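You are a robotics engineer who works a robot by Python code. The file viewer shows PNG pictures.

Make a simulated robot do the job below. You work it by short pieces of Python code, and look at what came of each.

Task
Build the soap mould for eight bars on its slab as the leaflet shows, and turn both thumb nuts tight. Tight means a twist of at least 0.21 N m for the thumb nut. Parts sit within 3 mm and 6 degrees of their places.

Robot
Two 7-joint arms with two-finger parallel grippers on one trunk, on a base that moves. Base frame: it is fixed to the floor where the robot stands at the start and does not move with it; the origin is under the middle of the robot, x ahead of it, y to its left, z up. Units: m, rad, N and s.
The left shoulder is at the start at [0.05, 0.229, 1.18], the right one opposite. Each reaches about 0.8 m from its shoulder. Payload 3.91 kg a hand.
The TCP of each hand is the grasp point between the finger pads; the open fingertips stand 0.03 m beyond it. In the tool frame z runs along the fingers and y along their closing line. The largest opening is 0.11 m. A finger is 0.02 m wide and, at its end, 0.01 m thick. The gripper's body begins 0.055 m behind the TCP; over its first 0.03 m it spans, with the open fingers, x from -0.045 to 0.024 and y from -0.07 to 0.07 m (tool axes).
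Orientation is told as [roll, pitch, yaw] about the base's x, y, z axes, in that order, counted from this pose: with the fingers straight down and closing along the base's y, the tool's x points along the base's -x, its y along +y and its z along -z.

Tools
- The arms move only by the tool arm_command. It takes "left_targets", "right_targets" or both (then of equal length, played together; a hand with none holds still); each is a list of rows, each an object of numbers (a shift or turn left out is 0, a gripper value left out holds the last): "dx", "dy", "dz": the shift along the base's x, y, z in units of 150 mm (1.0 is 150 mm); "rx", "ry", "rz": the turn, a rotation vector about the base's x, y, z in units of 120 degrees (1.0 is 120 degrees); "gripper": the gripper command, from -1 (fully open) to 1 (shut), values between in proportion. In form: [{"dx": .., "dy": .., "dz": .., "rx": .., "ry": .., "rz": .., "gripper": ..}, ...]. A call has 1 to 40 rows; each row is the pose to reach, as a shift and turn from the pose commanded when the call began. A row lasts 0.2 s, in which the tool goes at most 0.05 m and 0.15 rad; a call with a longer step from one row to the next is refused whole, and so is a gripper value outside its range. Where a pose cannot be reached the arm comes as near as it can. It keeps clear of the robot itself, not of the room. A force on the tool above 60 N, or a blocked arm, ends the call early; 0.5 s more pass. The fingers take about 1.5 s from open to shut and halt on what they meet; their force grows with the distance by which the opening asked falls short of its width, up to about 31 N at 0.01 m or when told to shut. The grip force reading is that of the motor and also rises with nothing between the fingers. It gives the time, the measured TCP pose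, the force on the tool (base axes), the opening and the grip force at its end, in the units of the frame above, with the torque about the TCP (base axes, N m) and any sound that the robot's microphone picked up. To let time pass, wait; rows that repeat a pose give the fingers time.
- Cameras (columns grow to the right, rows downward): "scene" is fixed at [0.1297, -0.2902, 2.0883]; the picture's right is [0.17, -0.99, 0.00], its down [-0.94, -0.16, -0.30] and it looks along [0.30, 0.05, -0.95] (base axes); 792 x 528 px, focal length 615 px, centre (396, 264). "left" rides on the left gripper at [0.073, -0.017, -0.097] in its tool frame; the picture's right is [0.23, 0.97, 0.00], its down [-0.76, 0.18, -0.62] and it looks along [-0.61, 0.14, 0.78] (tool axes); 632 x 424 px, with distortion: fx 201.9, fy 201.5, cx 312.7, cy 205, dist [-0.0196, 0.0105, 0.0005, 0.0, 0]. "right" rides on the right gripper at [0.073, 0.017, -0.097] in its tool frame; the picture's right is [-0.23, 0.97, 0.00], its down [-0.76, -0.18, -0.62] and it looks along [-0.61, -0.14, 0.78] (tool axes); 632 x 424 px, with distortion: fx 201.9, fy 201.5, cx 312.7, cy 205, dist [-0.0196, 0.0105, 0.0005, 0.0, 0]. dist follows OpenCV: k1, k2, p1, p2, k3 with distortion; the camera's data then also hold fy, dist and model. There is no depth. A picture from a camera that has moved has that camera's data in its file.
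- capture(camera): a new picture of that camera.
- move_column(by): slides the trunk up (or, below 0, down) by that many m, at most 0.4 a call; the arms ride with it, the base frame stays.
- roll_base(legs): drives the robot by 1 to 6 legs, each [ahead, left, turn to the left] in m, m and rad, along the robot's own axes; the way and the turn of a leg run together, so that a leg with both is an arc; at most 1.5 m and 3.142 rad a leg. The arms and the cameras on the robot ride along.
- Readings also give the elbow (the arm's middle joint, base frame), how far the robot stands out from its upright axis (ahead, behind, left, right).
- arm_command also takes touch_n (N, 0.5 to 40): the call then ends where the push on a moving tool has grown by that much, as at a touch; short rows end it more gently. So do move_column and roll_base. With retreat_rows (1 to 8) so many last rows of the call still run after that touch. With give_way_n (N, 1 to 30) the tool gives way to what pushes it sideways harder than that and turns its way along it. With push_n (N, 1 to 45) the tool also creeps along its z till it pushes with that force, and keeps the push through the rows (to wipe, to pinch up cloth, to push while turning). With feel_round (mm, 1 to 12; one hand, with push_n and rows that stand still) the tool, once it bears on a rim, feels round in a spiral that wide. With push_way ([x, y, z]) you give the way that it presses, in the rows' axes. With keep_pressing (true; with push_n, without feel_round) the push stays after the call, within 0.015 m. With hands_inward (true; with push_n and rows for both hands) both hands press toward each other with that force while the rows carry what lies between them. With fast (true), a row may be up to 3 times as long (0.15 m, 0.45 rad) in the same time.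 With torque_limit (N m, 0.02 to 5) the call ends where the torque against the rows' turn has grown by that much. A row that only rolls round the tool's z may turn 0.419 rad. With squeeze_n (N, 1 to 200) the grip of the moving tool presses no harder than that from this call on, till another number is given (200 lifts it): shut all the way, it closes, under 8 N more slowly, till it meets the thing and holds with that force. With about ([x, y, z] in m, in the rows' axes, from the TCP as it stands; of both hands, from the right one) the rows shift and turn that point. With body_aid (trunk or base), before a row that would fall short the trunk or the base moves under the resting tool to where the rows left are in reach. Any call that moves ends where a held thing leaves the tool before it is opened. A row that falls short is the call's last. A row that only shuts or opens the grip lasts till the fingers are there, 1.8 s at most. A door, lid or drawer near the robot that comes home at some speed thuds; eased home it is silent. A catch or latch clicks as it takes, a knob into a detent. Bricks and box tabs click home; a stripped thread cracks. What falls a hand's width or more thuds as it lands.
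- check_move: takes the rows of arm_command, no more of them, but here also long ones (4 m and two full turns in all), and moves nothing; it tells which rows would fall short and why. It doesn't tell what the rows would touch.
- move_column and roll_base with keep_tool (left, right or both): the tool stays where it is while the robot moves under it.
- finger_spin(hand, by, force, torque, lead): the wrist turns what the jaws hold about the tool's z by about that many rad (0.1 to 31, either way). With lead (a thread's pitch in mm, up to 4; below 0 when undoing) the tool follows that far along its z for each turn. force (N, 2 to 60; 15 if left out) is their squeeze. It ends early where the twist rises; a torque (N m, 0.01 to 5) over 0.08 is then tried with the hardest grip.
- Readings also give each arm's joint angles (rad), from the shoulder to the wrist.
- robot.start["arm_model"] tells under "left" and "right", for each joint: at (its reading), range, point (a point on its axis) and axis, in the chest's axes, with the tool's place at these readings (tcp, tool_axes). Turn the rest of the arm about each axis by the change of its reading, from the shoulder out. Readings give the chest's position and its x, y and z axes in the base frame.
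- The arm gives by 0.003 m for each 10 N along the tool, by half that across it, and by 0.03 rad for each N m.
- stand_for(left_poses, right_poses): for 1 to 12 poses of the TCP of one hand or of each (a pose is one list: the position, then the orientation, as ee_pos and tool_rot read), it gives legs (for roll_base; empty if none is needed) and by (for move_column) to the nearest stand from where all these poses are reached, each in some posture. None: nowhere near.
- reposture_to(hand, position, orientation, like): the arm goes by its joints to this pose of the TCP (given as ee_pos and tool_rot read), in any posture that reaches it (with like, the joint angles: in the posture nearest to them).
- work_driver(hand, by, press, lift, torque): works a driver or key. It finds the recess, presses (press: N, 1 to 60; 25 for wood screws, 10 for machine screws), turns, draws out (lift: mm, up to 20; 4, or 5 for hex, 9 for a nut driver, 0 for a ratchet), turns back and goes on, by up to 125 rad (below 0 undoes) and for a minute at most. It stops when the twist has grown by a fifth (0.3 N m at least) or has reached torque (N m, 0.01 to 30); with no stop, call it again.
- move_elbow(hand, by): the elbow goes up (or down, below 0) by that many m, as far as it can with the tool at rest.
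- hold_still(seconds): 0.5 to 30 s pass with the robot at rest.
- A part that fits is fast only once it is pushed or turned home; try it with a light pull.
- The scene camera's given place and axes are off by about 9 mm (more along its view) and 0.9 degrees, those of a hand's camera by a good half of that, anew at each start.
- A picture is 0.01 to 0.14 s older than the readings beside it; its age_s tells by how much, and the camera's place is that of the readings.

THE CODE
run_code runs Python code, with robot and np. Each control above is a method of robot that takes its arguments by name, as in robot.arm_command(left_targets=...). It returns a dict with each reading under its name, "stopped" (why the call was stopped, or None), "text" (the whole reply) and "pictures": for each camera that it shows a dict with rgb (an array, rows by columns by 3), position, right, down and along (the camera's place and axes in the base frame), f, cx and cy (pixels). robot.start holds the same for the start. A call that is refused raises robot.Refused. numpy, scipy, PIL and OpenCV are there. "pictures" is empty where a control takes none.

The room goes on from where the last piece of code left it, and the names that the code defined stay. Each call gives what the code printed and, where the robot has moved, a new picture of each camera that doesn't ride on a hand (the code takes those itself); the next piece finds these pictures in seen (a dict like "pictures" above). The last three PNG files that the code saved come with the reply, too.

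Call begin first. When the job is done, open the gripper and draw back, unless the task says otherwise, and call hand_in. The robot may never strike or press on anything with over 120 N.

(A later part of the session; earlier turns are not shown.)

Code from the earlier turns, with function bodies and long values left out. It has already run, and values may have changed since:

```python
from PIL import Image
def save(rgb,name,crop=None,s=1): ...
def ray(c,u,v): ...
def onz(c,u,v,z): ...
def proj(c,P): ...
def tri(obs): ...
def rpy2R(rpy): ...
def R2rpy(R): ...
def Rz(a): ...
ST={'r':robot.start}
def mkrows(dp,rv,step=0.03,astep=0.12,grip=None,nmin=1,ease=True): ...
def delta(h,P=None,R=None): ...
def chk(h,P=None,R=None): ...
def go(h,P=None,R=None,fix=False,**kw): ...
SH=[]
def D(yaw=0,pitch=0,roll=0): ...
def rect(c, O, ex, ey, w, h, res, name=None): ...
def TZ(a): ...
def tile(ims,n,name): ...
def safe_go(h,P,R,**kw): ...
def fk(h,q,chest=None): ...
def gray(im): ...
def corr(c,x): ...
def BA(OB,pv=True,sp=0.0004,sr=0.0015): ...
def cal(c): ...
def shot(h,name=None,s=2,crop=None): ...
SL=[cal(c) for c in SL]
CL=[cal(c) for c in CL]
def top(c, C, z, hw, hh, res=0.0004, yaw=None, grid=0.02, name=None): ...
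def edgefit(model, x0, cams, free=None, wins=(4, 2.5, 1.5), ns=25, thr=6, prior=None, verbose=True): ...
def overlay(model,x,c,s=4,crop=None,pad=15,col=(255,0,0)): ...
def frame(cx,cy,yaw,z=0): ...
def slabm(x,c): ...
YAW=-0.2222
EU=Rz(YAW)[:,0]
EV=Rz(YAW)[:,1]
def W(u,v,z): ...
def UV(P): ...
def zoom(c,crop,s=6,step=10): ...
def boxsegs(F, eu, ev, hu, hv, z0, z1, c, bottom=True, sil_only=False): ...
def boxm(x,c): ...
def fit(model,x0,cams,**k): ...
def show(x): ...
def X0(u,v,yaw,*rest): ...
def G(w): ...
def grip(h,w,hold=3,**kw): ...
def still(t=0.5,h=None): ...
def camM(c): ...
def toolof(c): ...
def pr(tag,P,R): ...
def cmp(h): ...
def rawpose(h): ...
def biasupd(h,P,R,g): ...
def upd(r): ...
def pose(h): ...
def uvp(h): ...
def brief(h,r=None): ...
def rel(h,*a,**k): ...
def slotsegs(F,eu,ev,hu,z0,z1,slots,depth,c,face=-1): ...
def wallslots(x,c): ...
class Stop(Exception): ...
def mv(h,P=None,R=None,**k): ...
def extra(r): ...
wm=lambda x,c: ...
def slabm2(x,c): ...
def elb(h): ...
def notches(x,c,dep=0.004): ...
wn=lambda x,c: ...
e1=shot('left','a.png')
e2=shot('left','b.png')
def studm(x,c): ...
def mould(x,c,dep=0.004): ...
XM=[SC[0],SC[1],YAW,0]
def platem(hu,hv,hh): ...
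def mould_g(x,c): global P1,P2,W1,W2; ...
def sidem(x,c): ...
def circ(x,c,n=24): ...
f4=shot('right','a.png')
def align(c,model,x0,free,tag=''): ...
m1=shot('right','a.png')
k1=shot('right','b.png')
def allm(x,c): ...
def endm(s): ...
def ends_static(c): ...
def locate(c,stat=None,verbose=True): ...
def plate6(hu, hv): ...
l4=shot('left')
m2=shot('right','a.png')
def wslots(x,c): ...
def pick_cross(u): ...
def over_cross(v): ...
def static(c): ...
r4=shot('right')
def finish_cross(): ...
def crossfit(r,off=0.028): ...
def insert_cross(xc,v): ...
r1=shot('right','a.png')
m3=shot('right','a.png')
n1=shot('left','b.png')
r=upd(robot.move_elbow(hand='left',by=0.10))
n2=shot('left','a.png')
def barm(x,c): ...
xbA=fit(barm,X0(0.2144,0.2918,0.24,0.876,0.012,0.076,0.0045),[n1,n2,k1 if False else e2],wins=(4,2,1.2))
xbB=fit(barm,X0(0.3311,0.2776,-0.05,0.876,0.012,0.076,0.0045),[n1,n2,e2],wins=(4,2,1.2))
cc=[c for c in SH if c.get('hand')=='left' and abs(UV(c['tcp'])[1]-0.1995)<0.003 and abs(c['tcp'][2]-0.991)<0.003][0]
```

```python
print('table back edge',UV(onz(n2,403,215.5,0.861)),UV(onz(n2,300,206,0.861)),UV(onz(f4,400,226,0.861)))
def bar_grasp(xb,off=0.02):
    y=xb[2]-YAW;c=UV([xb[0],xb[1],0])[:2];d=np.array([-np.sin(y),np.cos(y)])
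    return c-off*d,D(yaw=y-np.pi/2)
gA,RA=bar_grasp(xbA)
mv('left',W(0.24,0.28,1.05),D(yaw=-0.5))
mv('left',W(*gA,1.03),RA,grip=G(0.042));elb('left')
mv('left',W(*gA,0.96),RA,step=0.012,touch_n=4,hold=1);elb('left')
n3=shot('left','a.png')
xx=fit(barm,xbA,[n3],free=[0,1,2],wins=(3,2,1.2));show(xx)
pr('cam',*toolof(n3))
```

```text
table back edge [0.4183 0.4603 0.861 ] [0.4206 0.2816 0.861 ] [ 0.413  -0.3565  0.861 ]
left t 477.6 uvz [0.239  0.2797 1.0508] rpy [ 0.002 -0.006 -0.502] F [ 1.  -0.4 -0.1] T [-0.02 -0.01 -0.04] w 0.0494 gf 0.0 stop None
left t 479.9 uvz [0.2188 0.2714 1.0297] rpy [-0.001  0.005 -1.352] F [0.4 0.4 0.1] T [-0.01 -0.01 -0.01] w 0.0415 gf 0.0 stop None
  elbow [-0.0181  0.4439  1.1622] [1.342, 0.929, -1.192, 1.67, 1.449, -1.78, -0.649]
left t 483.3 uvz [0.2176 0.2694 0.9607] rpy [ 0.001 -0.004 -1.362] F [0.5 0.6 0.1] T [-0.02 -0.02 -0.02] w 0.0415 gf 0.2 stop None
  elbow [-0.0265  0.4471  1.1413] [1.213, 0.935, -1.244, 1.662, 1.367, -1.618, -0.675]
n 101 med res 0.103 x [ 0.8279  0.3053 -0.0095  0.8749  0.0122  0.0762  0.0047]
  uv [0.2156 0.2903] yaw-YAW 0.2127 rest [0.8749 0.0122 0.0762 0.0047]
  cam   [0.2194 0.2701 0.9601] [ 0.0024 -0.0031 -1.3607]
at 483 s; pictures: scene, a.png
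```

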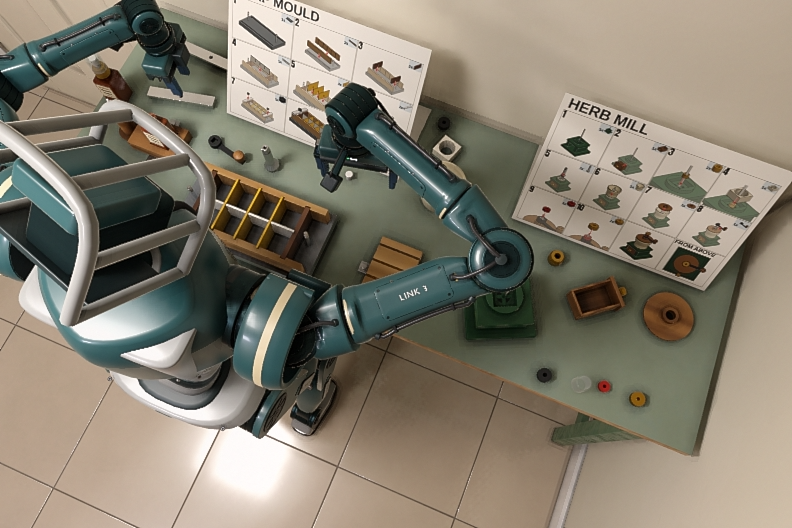

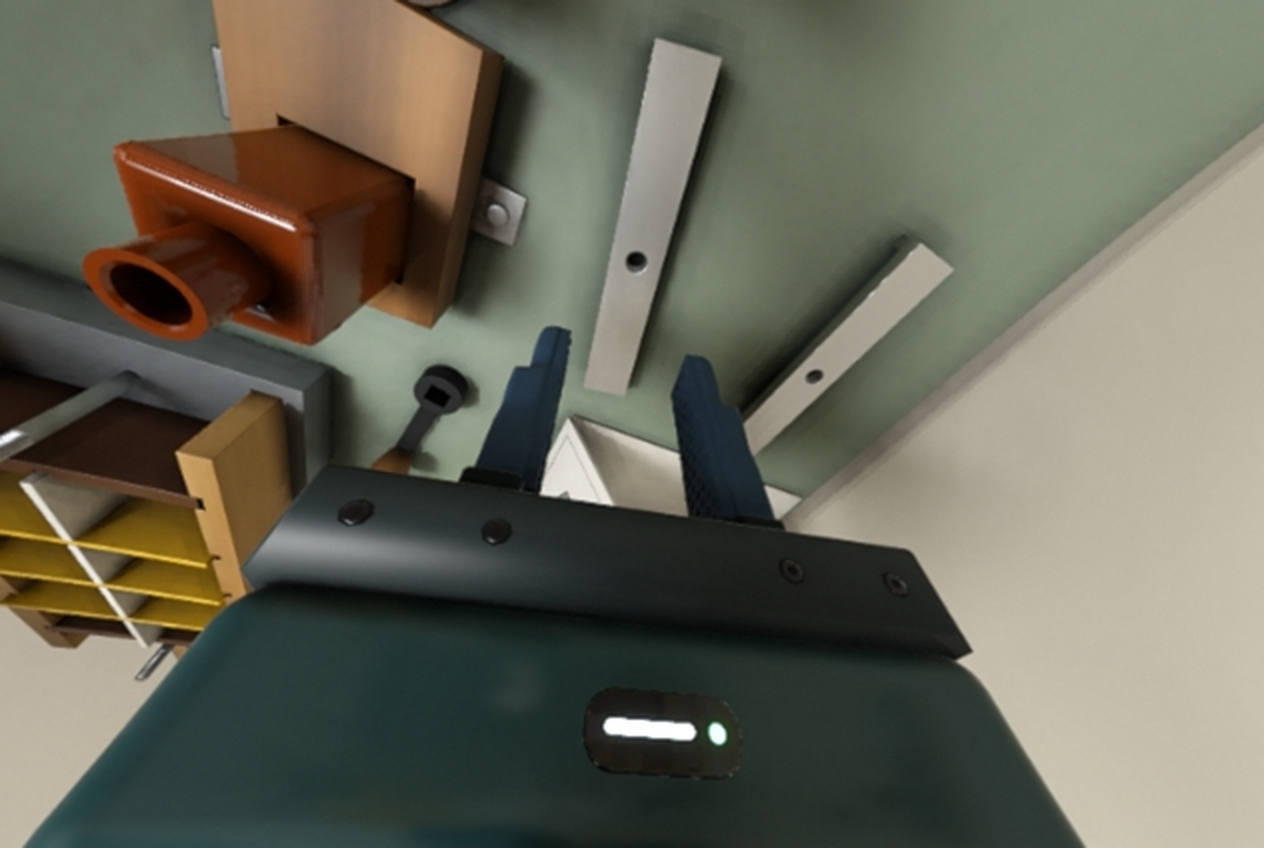

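```python
mv('left',W(*gA,0.905),RA,step=0.01,touch_n=4);elb('left')
r=rel('left',(0,0,-0.02),step=0.0015,touch_n=3,ease=False)
zt=pose('left')[0][2];print('touch',zt,fk('left',ST['r']['left_joint angles'])[0][2])
rel('left',(0,0,0.0065),step=0.003,hold=1);print(fk('left',ST['r']['left_joint angles'])[0][2])
grip('left',0.0)
g0=shot('left')
rel('left',(0,0,0.006),step=0.003,hold=2)
still(1.0);brief('left')
g1=shot('left','a.png')
tile([zoom(g,(260,0,400,230),4,20) for g in (g0,g1)],2,'t.png')
```

```text
left t 486.1 uvz [0.219  0.2726 0.9046] rpy [-0.002  0.006 -1.352] F [ 0.6 -0.7 -0.3] T [ 0.   -0.02  0.  ] w 0.0415 gf 0.1 stop None
  elbow [-0.028   0.4435  1.1185] [1.121, 0.908, -1.279, 1.602, 1.295, -1.515, -0.689]
left t 489.1 uvz [0.2189 0.2732 0.8898] rpy [-0.001  0.005 -1.352] F [-1.2  0.9  0.8] T [ 0.   -0.05 -0.01] w 0.0413 gf 0.0 stop stopped in row 13 (left hand): the force on the tool changed by as much as was asked; the commanded pose now lies on the row's line, as far along as the tool got
touch 0.8898479478874205 0.8902027820760943
left t 490.4 uvz [0.2193 0.272  0.8967] rpy [-0.003  0.004 -1.353] F [-0.   0.5 -0.3] T [ 0.03  0.03 -0.02] w 0.042 gf 0.1 stop None
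0.89691029528811
left t 491.6 uvz [0.2199 0.272  0.8976] rpy [-0.001  0.004 -1.353] F [-0.1 -0.3  0.2] T [ 0.   -0.02  0.04] w 0.0229 gf 31.3 stop None
left t 492.5 uvz [0.2196 0.2734 0.9029] rpy [ 0.     0.004 -1.351] F [ 0.2 -0.1 -0.8] T [ 0.02 -0.03  0.04] w 0.0229 gf 31.0 stop None
left t 493.5 uvz [0.2196 0.2734 0.9029] rpy [ 0.     0.004 -1.351] F [-0.1  0.6 -0.6] T [ 0.02  0.01 -0.01] w 0.0229 gf 30.7 stop None
at 494 s; pictures: scene, a.png, t.png
```

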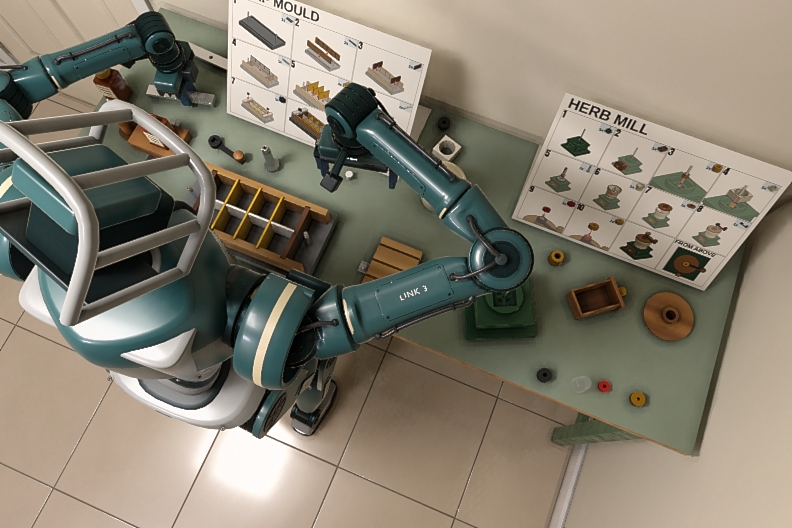

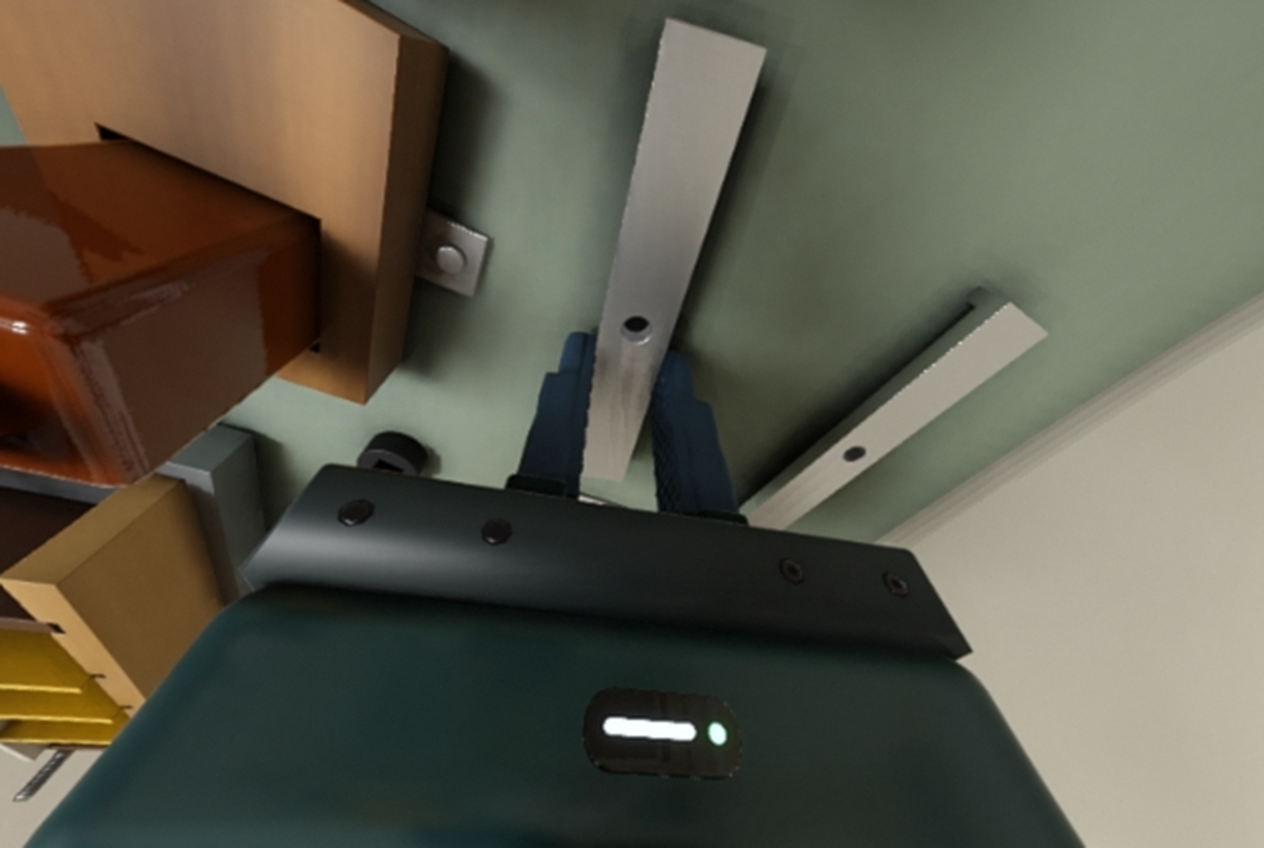

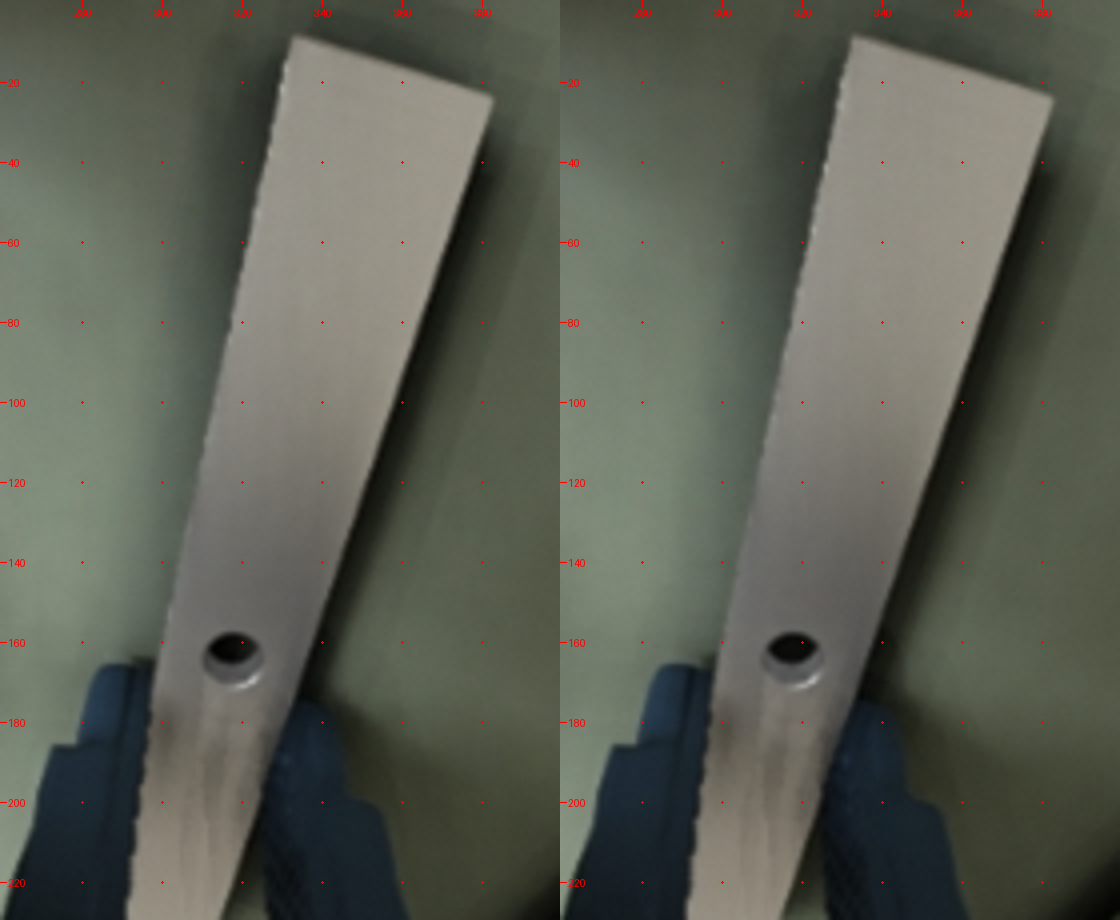

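```python
def inhand(g,off=0.02):
    P,R=toolof(g);yaw=R2rpy(R)[2];C_=P+R[:,0]*off
    x=fit(barm,[C_[0],C_[1],yaw+np.pi/2,P[2]-0.0225,0.0122,0.0762,0.0046],[g],free=[0,1,2,3],wins=(4,2,1.2),verbose=False)
    h=R.T@(np.array([x[0],x[1],x[3]])-P);print('  hole in tool',h,'yaw',round(x[2]-np.pi/2-yaw,4));return h
hA=inhand(g1)
mv('right',W(0.06,-0.40,1.13),D(yaw=0.2))
mv('left',W(0.22,0.272,1.035),RA,step=0.012)
mv('left',W(0.13,0.15,1.035),D(yaw=-0.9),step=0.012,astep=0.07);elb('left')
chk('left',W(0.02,-0.129,1.01),D())
```

```text
hole in tool [ 0.0193 -0.0003  0.0212] yaw 0.0035
right t 495.7 uvz [ 0.0604 -0.3992  1.1308] rpy [0.002 0.002 0.203] F [0.1 0.2 0.2] T [ 0.02  0.01 -0.01] w 0.1101 gf 0.2 stop None
left t 498.8 uvz [0.2212 0.272  1.0349] rpy [-0.006  0.002 -1.359] F [-0.7  0.1 -0.6] T [-0.01  0.02  0.02] w 0.0229 gf 31.1 stop None
left t 502.1 uvz [0.1288 0.1503 1.0348] rpy [-0.    -0.003 -0.901] F [ 0.1  0.1 -1.3] T [-0.01 -0.03  0.  ] w 0.0229 gf 31.1 stop None
  elbow [0.012  0.4177 1.1579] [1.347, 0.803, -1.229, 2.054, 1.515, -1.798, 0.318]
every row is in reach
at 502 s; pictures: scene
```

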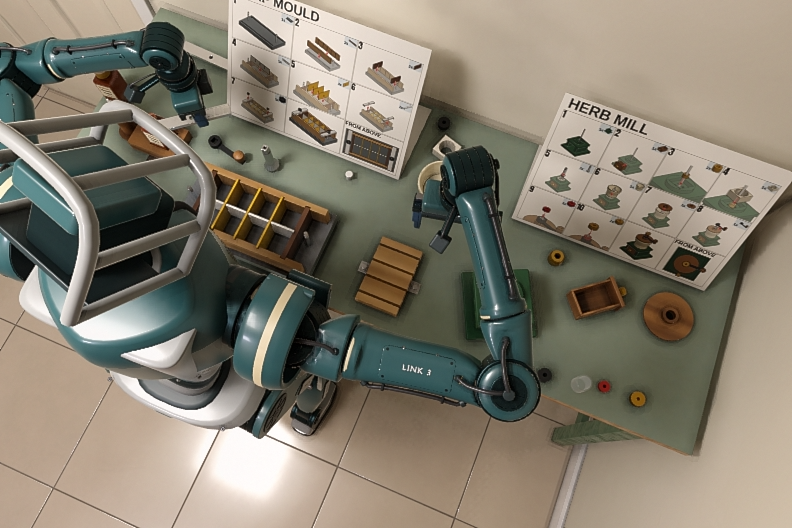

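```python
mv('left',W(0.02,-0.1285,1.012),D(),step=0.014,astep=0.07);elb('left')
mv('left',W(0.0193,-0.1285,0.989),D(),step=0.006,hold=1,touch_n=3)
l1=shot('left','a.png')
def static(c):
    S=mould(XM,c)+ends_static(c)
    # dividers: top edges
    for v in (-0.05,0,0.05):
        for e in (1,-1): S.append((W(-0.057,v+e*0.002,0.939),W(0.057,v+e*0.002,0.939),-e*EV))
    for e in (1,-1): S.append((W(e*0.002,-0.10,0.939),W(e*0.002,0.10,0.939),-e*EU))
    return S
lc=locate(l1);P,R=toolof(lc);print('hole top at',UV(P+R@hA),R2rpy(R)-[0,0,YAW]);inhand(l1)
def studc(v,z=0.954): return lambda x,c: circ([*W(0.0003,v,0)[:2],z,0.004],c,12)
Image.fromarray(overlay(lambda x,c:static(c)+studc(-0.129)(x,c),None,lc,4,crop=(260,30,600,250))).save('t.png')
```

```text
left t 507.2 uvz [ 0.0196 -0.1289  1.0108] rpy [ 0.004 -0.004 -0.006] F [ 0.2  0.2 -0.7] T [0.   0.   0.01] w 0.0229 gf 30.7 stop None
  elbow [0.0896 0.16   1.1727] [1.457, -0.089, -1.497, 1.794, 1.477, -1.682, 1.869]
left t 508.8 uvz [ 0.0202 -0.1283  0.9903] rpy [-0.001  0.001  0.003] F [-0.1 -0.1 -0.6] T [ 0.01 -0.02 -0.02] w 0.0229 gf 31.1 stop None
  locate left [-0.28  2.    1.63] [-5.4 -4.6 -0.7]
hole top at [ 0.0021 -0.1295  0.9662] [0.006  0.0086 0.0035]
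  hole in tool [ 0.0193 -0.0004  0.0209] yaw 0.0025
at 509 s; pictures: scene, a.png, t.png
```

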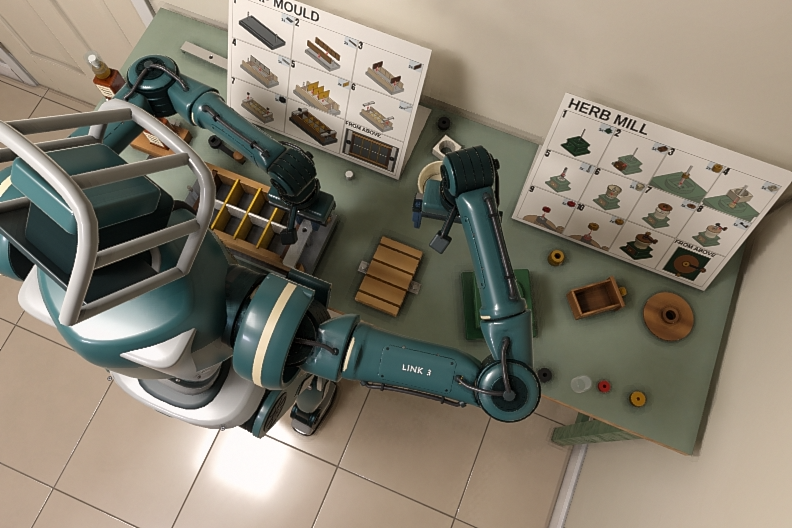

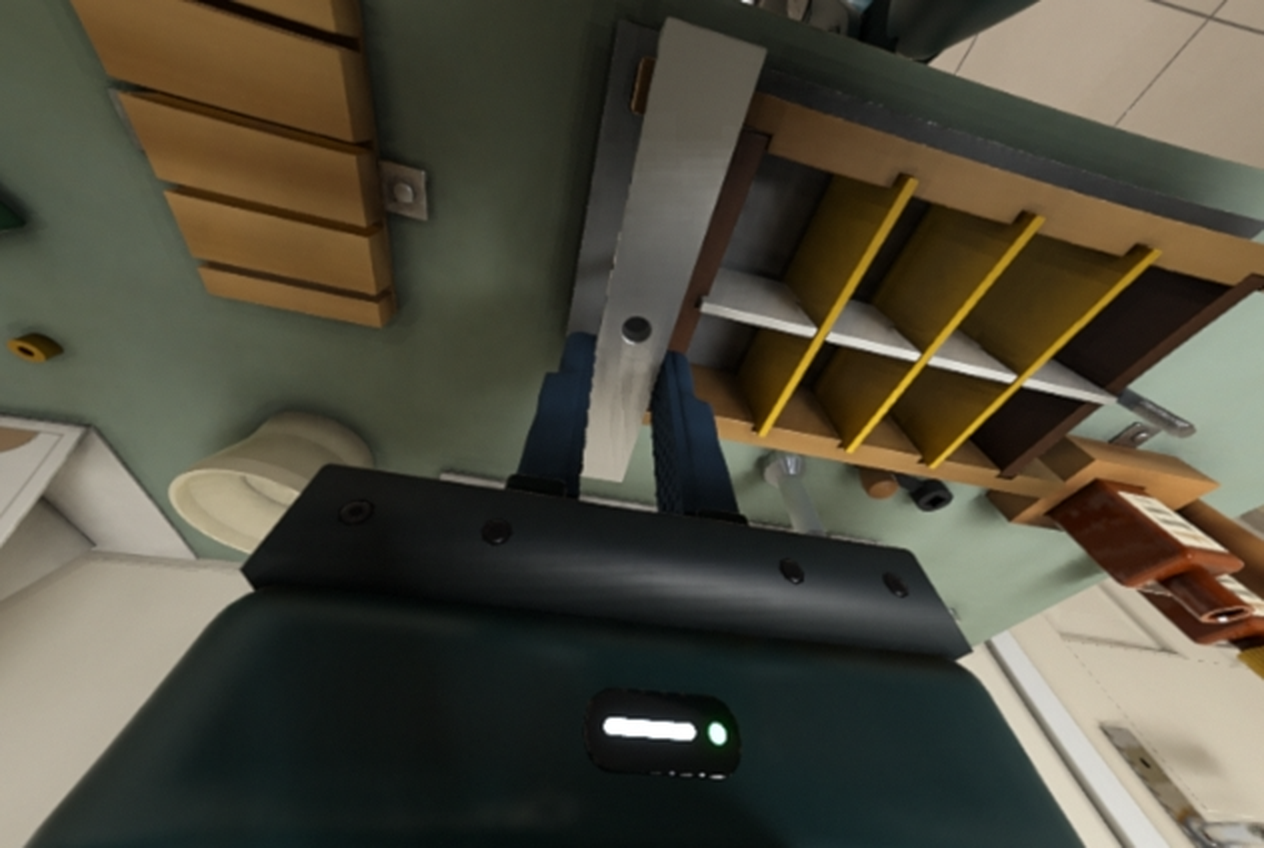

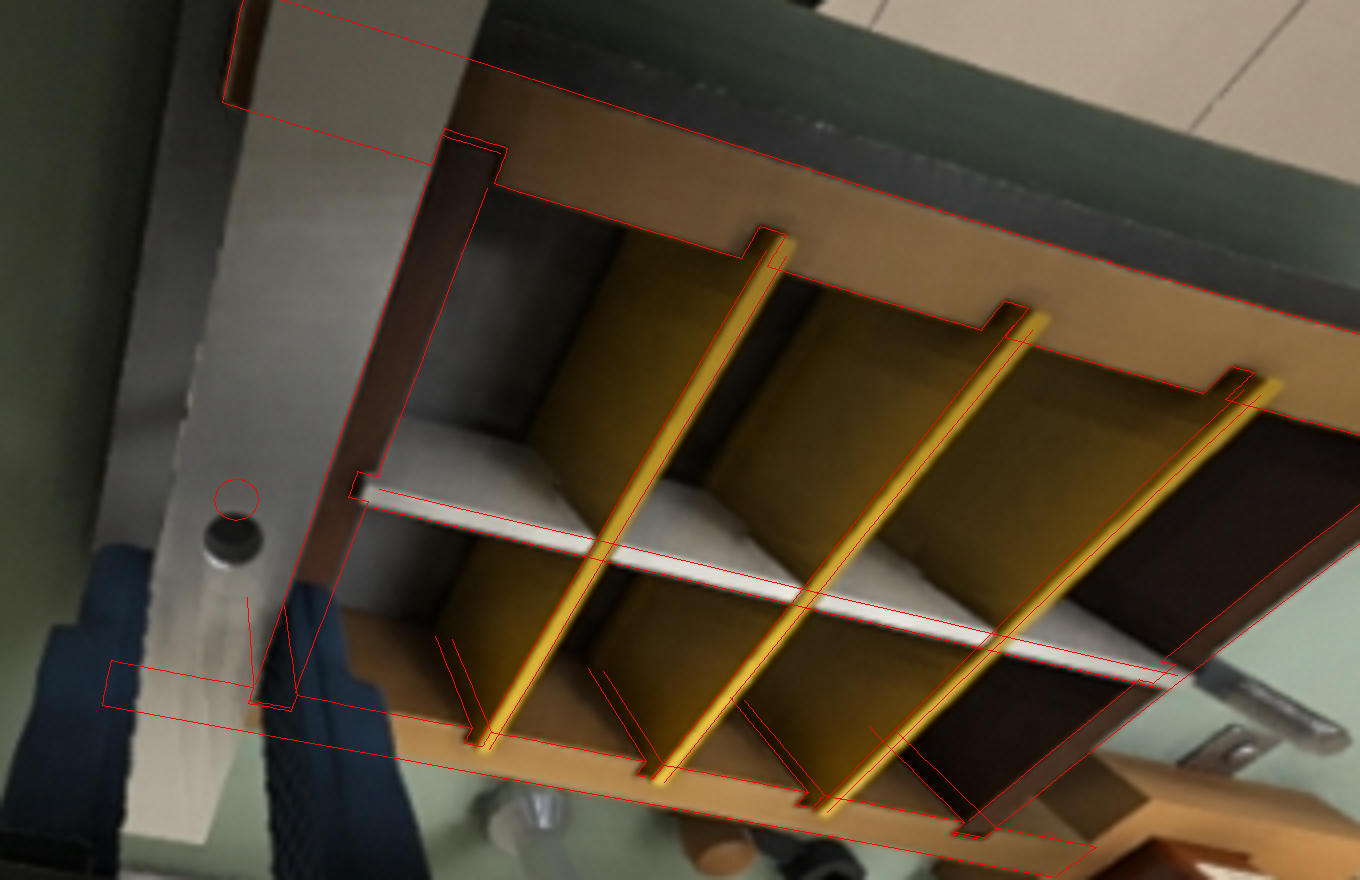

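```python
def static0(c): return mould(XM,c)+ends_static(c)
refs=[locate(c,static0) for c in (m3,m2,m1,r1,k1)]
def divm(x,c):
    S=[]
    for v in (-0.05,0,0.05):
        for e in (1,-1): S.append((W(-0.057,v+e*0.002+x[2],x[0]),W(0.057,v+e*0.002+x[2],x[0]),-e*EV))
    for e in (1,-1): S.append((W(e*0.002+x[3],-0.10,x[1]),W(e*0.002+x[3],0.10,x[1]),-e*EU))
    return S
l0=locate(l1,static0)
xdv=fit(divm,[0.940,0.940,0,0],[refs[0],l0],wins=(2,1.2))
def studm2(x,c):
    P=np.array([x[0],x[1],0]);d=c['position']-P;d[2]=0;d/=np.linalg.norm(d);n=np.array([-d[1],d[0],0])
    S=[(P+s*n*x[2]+[0,0,0.932],P+s*n*x[2]+[0,0,0.953]) for s in (1,-1)]
    a=np.linspace(-1.3,1.3,6);Q=[P-d*x[2]*np.cos(t)+n*x[2]*np.sin(t)+[0,0,x[3]] for t in a]
    return S+[(Q[i],Q[i+1]) for i in range(5)]
STUD={}
for s in (1,-1):
    xx=fit(studm2,[*W(0,s*0.129,0)[:2],0.004,0.954],refs+[l0,l3c if False else locate(l4,static0,False),locate(r4,static0,False)][:2],wins=(2.5,1.5,1),verbose=False);print(UV([xx[0],xx[1],xx[3]]),xx[2]);STUD[s]=xx
tile([overlay(studm2,STUD[s],c,300,pad=8) for s in (1,-1) for c in refs[:5]],5,'t.png')
P,R=toolof(l0);print('hole top at',UV(P+R@hA),R2rpy(R)-[0,0,YAW])
```

```text
locate right [-4.28 -0.43  0.06] [  1.4 -14.5  -0.6]
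  locate right [-2.98  0.78 -0.03] [  1.1 -12.4  -0.3]
  locate right [-3.56  1.27  0.77] [ -0.6 -12.2   1.7]
  locate right [-1.73  0.51  0.23] [ 1.2 -4.8 -0.2]
  locate right [-0.87  0.97  1.14] [-4.4 -1.  -2. ]
  locate left [0.15 1.17 1.22] [-2.2 -1.8 -1.3]
n 381 med res 0.155 x [ 0.9405  0.9385  0.0004 -0.0002]
[0.0008 0.1279 0.9536] 0.0034511651433424416
[ 0.0005 -0.1283  0.9531] 0.00389070041180989
hole top at [ 0.002  -0.1291  0.9667] [0.0028 0.0058 0.0041]
at 509 s; pictures: t.png
```

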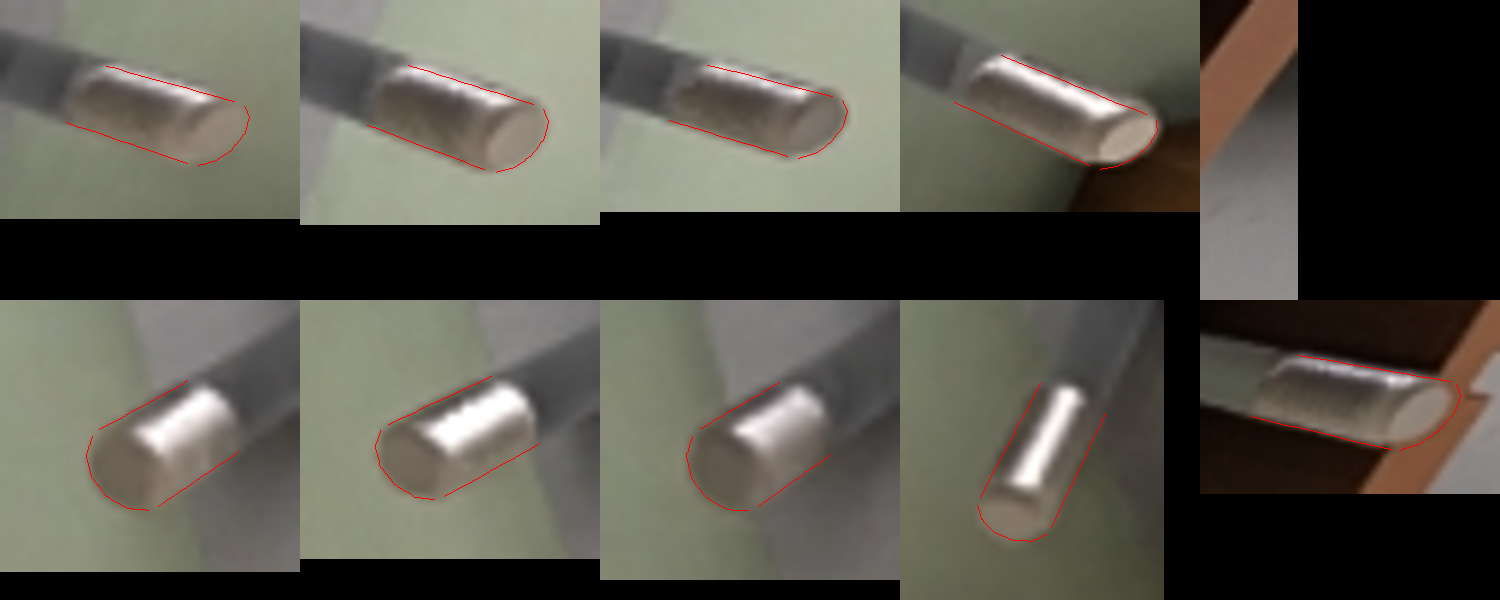

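```python
static=static0
rel('left',-EU*0.0015+EV*0.0009+np.array([0,0,-0.0015]),hold=1)
l2=shot('left');P,R=toolof(locate(l2));print('hole top at',UV(P+R@hA))
r=rel('left',(0,0,-0.012),step=0.001,touch_n=3,ease=False)
l3=shot('left')
if not r['stopped']:
    r=rel('left',(0,0,-0.02),step=0.001,touch_n=4,ease=False)
l4=shot('left')
tile([zoom(c,(280,120,380,220),5) for c in (l2,l3,l4)],3,'t.png')
```

```text
left t 509.3 uvz [ 0.0188 -0.1273  0.9883] rpy [0.    0.002 0.004] F [ 0.7  0.3 -0.5] T [ 0.01  0.02 -0.01] w 0.0229 gf 30.5 stop None
  locate left [-1.53  1.97  1.96] [-3.8 -2.7 -0.7]
hole top at [ 0.0008 -0.1284  0.9655]
left t 512.0 uvz [ 0.0182 -0.1275  0.9776] rpy [-0.002  0.001  0.002] F [ 0.2 -0.4 -1.2] T [ 0.01 -0.01  0.01] w 0.0229 gf 30.4 stop None
left t 515.6 uvz [ 0.0179 -0.1275  0.9649] rpy [0.001 0.002 0.003] F [-0.2 -0.2  0.8] T [ 0.04 -0.03 -0.02] w 0.0229 gf 30.6 stop stopped in row 16 (left hand): the force on the tool changed by as much as was asked; the commanded pose now lies on the row's line, as far along as the tool got
at 516 s; pictures: scene, t.png
```

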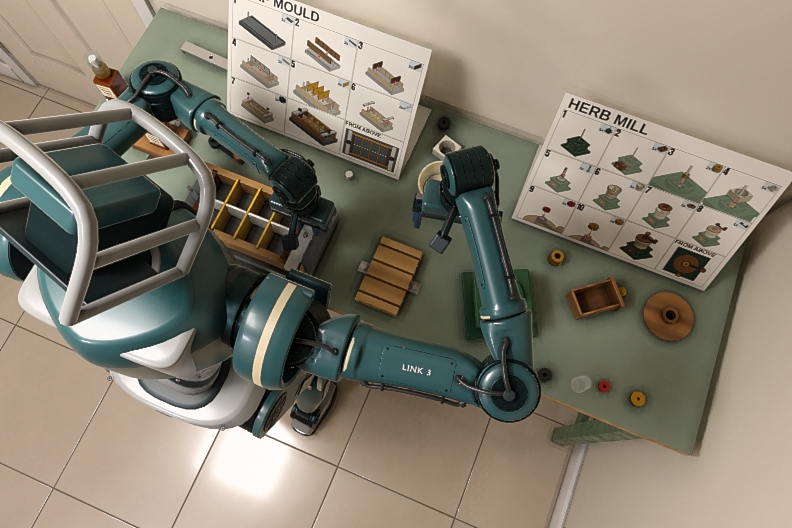

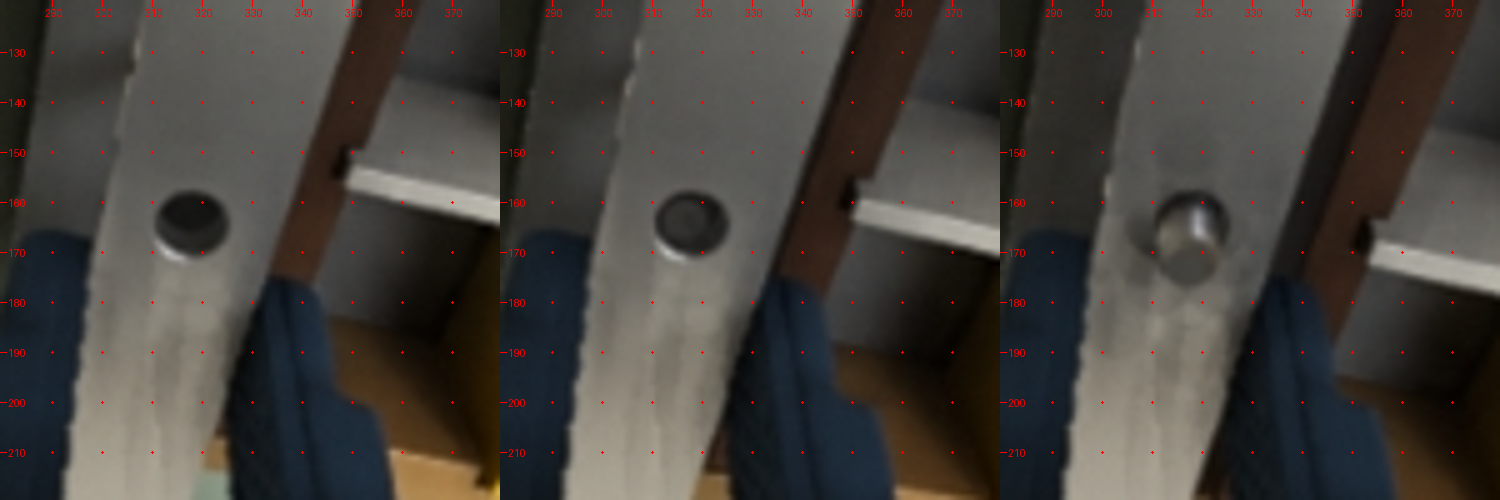

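```python
grip('left',0.034)
mv('left',W(0.018,-0.1275,1.03),step=0.012)
l5=shot('left','a.png')
xx=fit(barm,X0(0.0005,-0.128,np.pi/2,0.9425,0.0122,0.0762,0.0046),[locate(l5)],free=[0,1,2,3],wins=(3,2,1.2));show(xx)
gB,RBb=bar_grasp(xbB)
mv('left',W(0.13,0.15,1.06),D(yaw=-0.9),grip=G(0.042))
mv('left',W(0.26,0.27,1.06),RBb);elb('left')
chk('left',W(*gB,1.0),RBb);chk('left',W(*gB,0.89),RBb)
```

```text
left t 516.6 uvz [ 0.0179 -0.1275  0.9649] rpy [0.001 0.002 0.005] F [-0.2 -0.3  0.3] T [-0.    0.02  0.02] w 0.0339 gf 0.1 stop None
left t 518.6 uvz [ 0.0185 -0.1273  1.0295] rpy [0.    0.002 0.004] F [-0.6 -0.  -0.3] T [-0.02 -0.   -0.01] w 0.0339 gf 0.1 stop None
  locate left [-1.09  0.43  1.79] [-5.2  0.2 -1.8]
n 92 med res 0.123 x [ 0.5255 -0.0556  1.3532  0.94    0.0122  0.0762  0.0046]
  uv [ 0.0002 -0.1284] yaw-YAW 1.5754 rest [0.94   0.0122 0.0762 0.0046]
left t 521.5 uvz [0.1298 0.1492 1.0616] rpy [-0.006  0.002 -0.896] F [ 0.4 -0.2 -0.5] T [-0.01  0.02  0.03] w 0.0421 gf 0.1 stop None
left t 523.7 uvz [0.2602 0.2714 1.0589] rpy [ 0.003  0.002 -1.643] F [-0.2  1.  -0.5] T [ 0.01  0.01 -0.01] w 0.0421 gf 0.0 stop None
  elbow [0.0072 0.4242 1.1867] [1.468, 0.827, -1.274, 1.461, 1.473, -1.78, -1.031]
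every row is in reach
every row is in reach
at 524 s; pictures: scene, a.png
```

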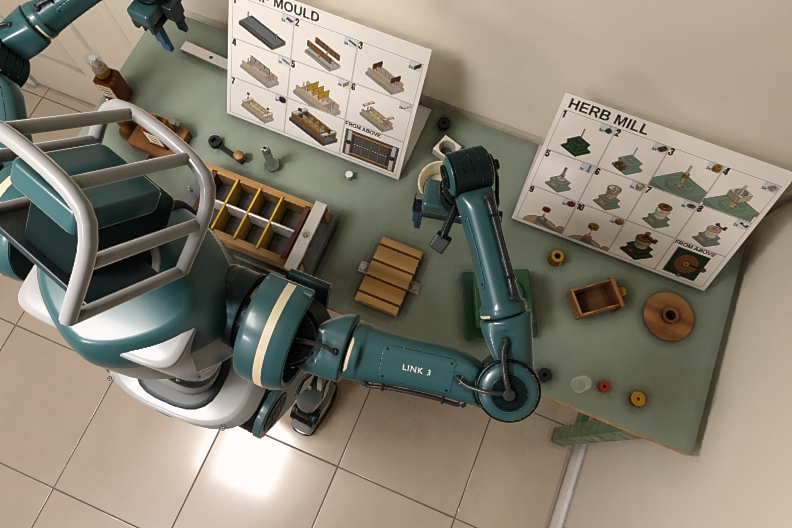

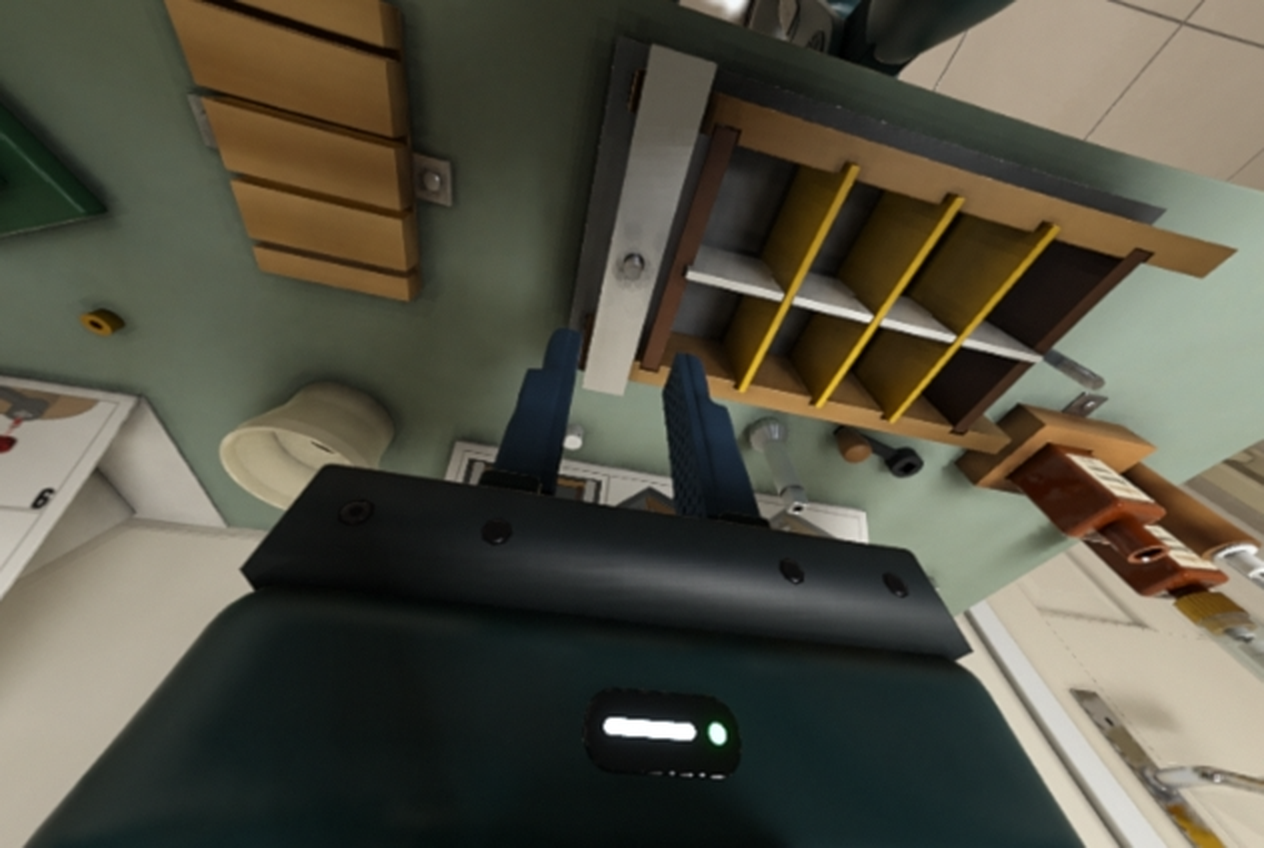

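```python
mv('left',W(0.30,0.262,0.99),RBb,step=0.015,touch_n=4);elb('left')
mv('left',W(*gB,0.95),RBb,step=0.008,touch_n=4,hold=1);elb('left')
n3=shot('left','a.png')
xx=fit(barm,xbB,[n3],free=[0,1,2],wins=(3,2,1.2));show(xx)
pr('cam',*toolof(n3))
```

```text
left t 527.4 uvz [0.2994 0.2614 0.9896] rpy [ 0.004  0.003 -1.642] F [-0.1 -0.1  0.8] T [-0.    0.01  0.01] w 0.0421 gf 0.1 stop None
  elbow [0.0312 0.3956 1.1673] [1.417, 0.707, -1.377, 1.251, 1.426, -1.62, -1.114]
left t 530.2 uvz [0.3307 0.2558 0.951 ] rpy [-0.003 -0.002 -1.642] F [-0.1 -0.2  0. ] T [0. 0. 0.] w 0.0421 gf 0.1 stop None
  elbow [0.051  0.3602 1.1526] [1.374, 0.578, -1.388, 1.014, 1.395, -1.548, -1.22]
n 103 med res 0.157 x [ 0.9403  0.2659 -0.2903  0.8751  0.0123  0.0762  0.0045]
  uv [0.334  0.2766] yaw-YAW -0.0681 rest [0.8751 0.0123 0.0762 0.0045]
  cam   [0.3334 0.255  0.951 ] [-0.0024  0.0001 -1.6415]
at 530 s; pictures: scene, a.png
```

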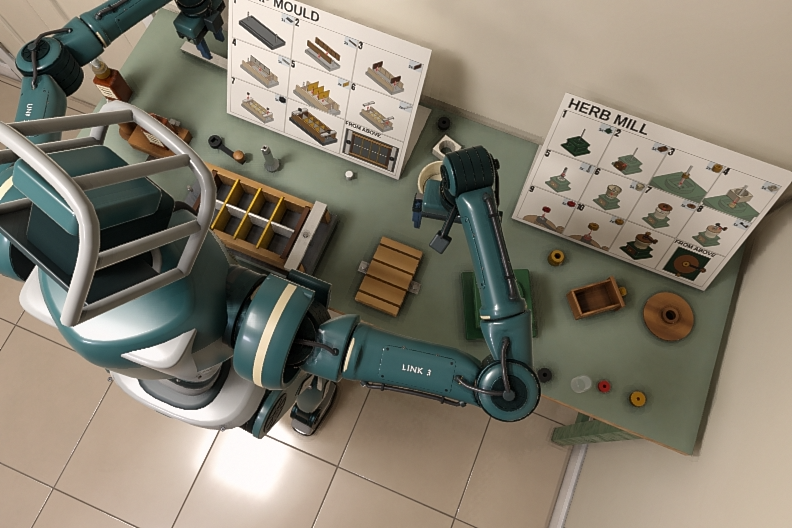

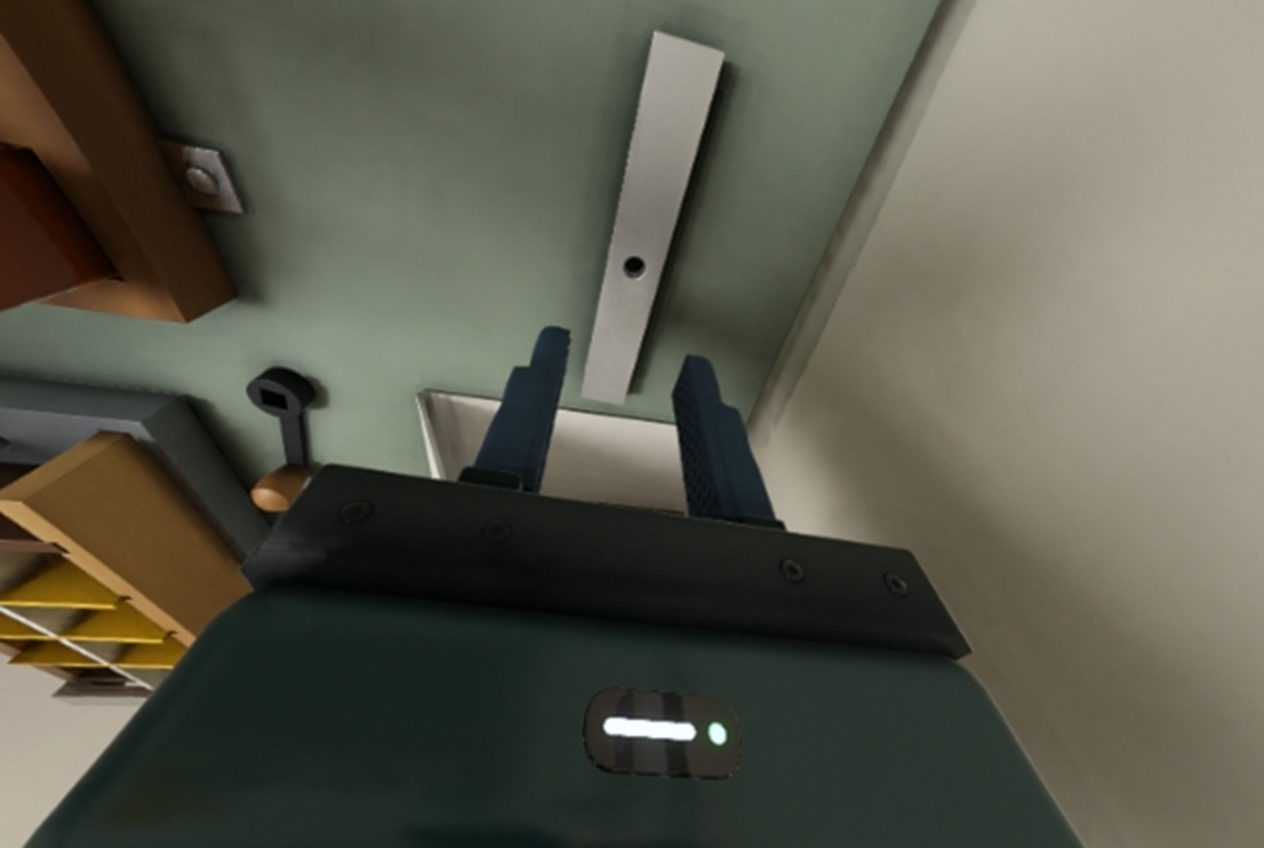

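```python
mv('left',W(gB[0],gB[1]+0.001,0.903),RBb,step=0.008,touch_n=4);elb('left')
r=rel('left',(0,0,-0.02),step=0.0015,touch_n=3,ease=False)
rel('left',(0,0,0.0068),step=0.003,hold=1)
grip('left',0.0)
assert 0.021<ST['r']['left_width']<0.026
rel('left',(0,0,0.006),step=0.003,hold=2)
still(1.0);brief('left')
g1=shot('left','a.png');hB=inhand(g1)
mv('left',W(0.325,0.258,0.95),RBb,step=0.01)
mv('left',W(0.22,0.265,1.035),RBb,step=0.012)
mv('left',W(0.13,0.17,1.035),D(yaw=-0.9),step=0.012,astep=0.07);elb('left')
chk('left',W(0.02,0.128,1.012),D());chk('left',W(0.02,0.128,0.96),D())
```

```text
left t 532.8 uvz [0.3319 0.2578 0.9023] rpy [-0.005 -0.    -1.643] F [-0.6  0.3  0.1] T [-0.02 -0.    0.01] w 0.0421 gf 0.0 stop None
  elbow [0.0503 0.3537 1.1271] [1.295, 0.546, -1.393, 0.944, 1.363, -1.463, -1.255]
left t 535.6 uvz [0.3322 0.2586 0.8909] rpy [-0.003 -0.002 -1.642] F [0.6 0.  0.8] T [0.02 0.   0.03] w 0.0421 gf 0.2 stop stopped in row 11 (left hand): the force on the tool changed by as much as was asked; the commanded pose now lies on the row's line, as far along as the tool got
left t 536.8 uvz [0.3319 0.2585 0.8971] rpy [-0.005 -0.002 -1.64 ] F [-0.1  0.1 -0.7] T [ 0.02 -0.01  0.04] w 0.0421 gf 0.0 stop None
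left t 538.0 uvz [0.3318 0.2585 0.897 ] rpy [-0.006 -0.001 -1.635] F [ 0.2 -0.2  0. ] T [-0.01  0.01  0.05] w 0.023 gf 30.8 stop None
left t 538.9 uvz [0.3319 0.2581 0.9024] rpy [-0.005 -0.002 -1.636] F [-0.2 -0.3 -0.8] T [-0.01 -0.04  0.05] w 0.023 gf 31.0 stop None
left t 539.9 uvz [0.3319 0.2581 0.9024] rpy [-0.005 -0.002 -1.636] F [ 0.   0.  -0.9] T [-0.04 -0.01 -0.01] w 0.023 gf 31.2 stop None
  hole in tool [ 0.0199 -0.0004  0.0211] yaw 0.0033
left t 541.7 uvz [0.3248 0.258  0.9506] rpy [ 0.003  0.    -1.642] F [-0.2  0.3 -1.4] T [-0.07 -0.03 -0.01] w 0.023 gf 30.9 stop None
left t 544.8 uvz [0.2205 0.2645 1.0341] rpy [ 0.004  0.    -1.642] F [ 0.8 -0.6 -0.5] T [ 0.01  0.03 -0.01] w 0.023 gf 30.8 stop None
left t 547.7 uvz [0.1305 0.1691 1.0351] rpy [-0.004 -0.002 -0.899] F [-0.4 -0.3  0. ] T [-0.04 -0.02  0.  ] w 0.023 gf 30.8 stop None
  elbow [-0.0029  0.4368  1.1764] [1.417, 0.878, -1.311, 2.059, 1.553, -1.738, 0.269]
every row is in reach
every row is in reach
at 548 s; pictures: scene, a.png
```

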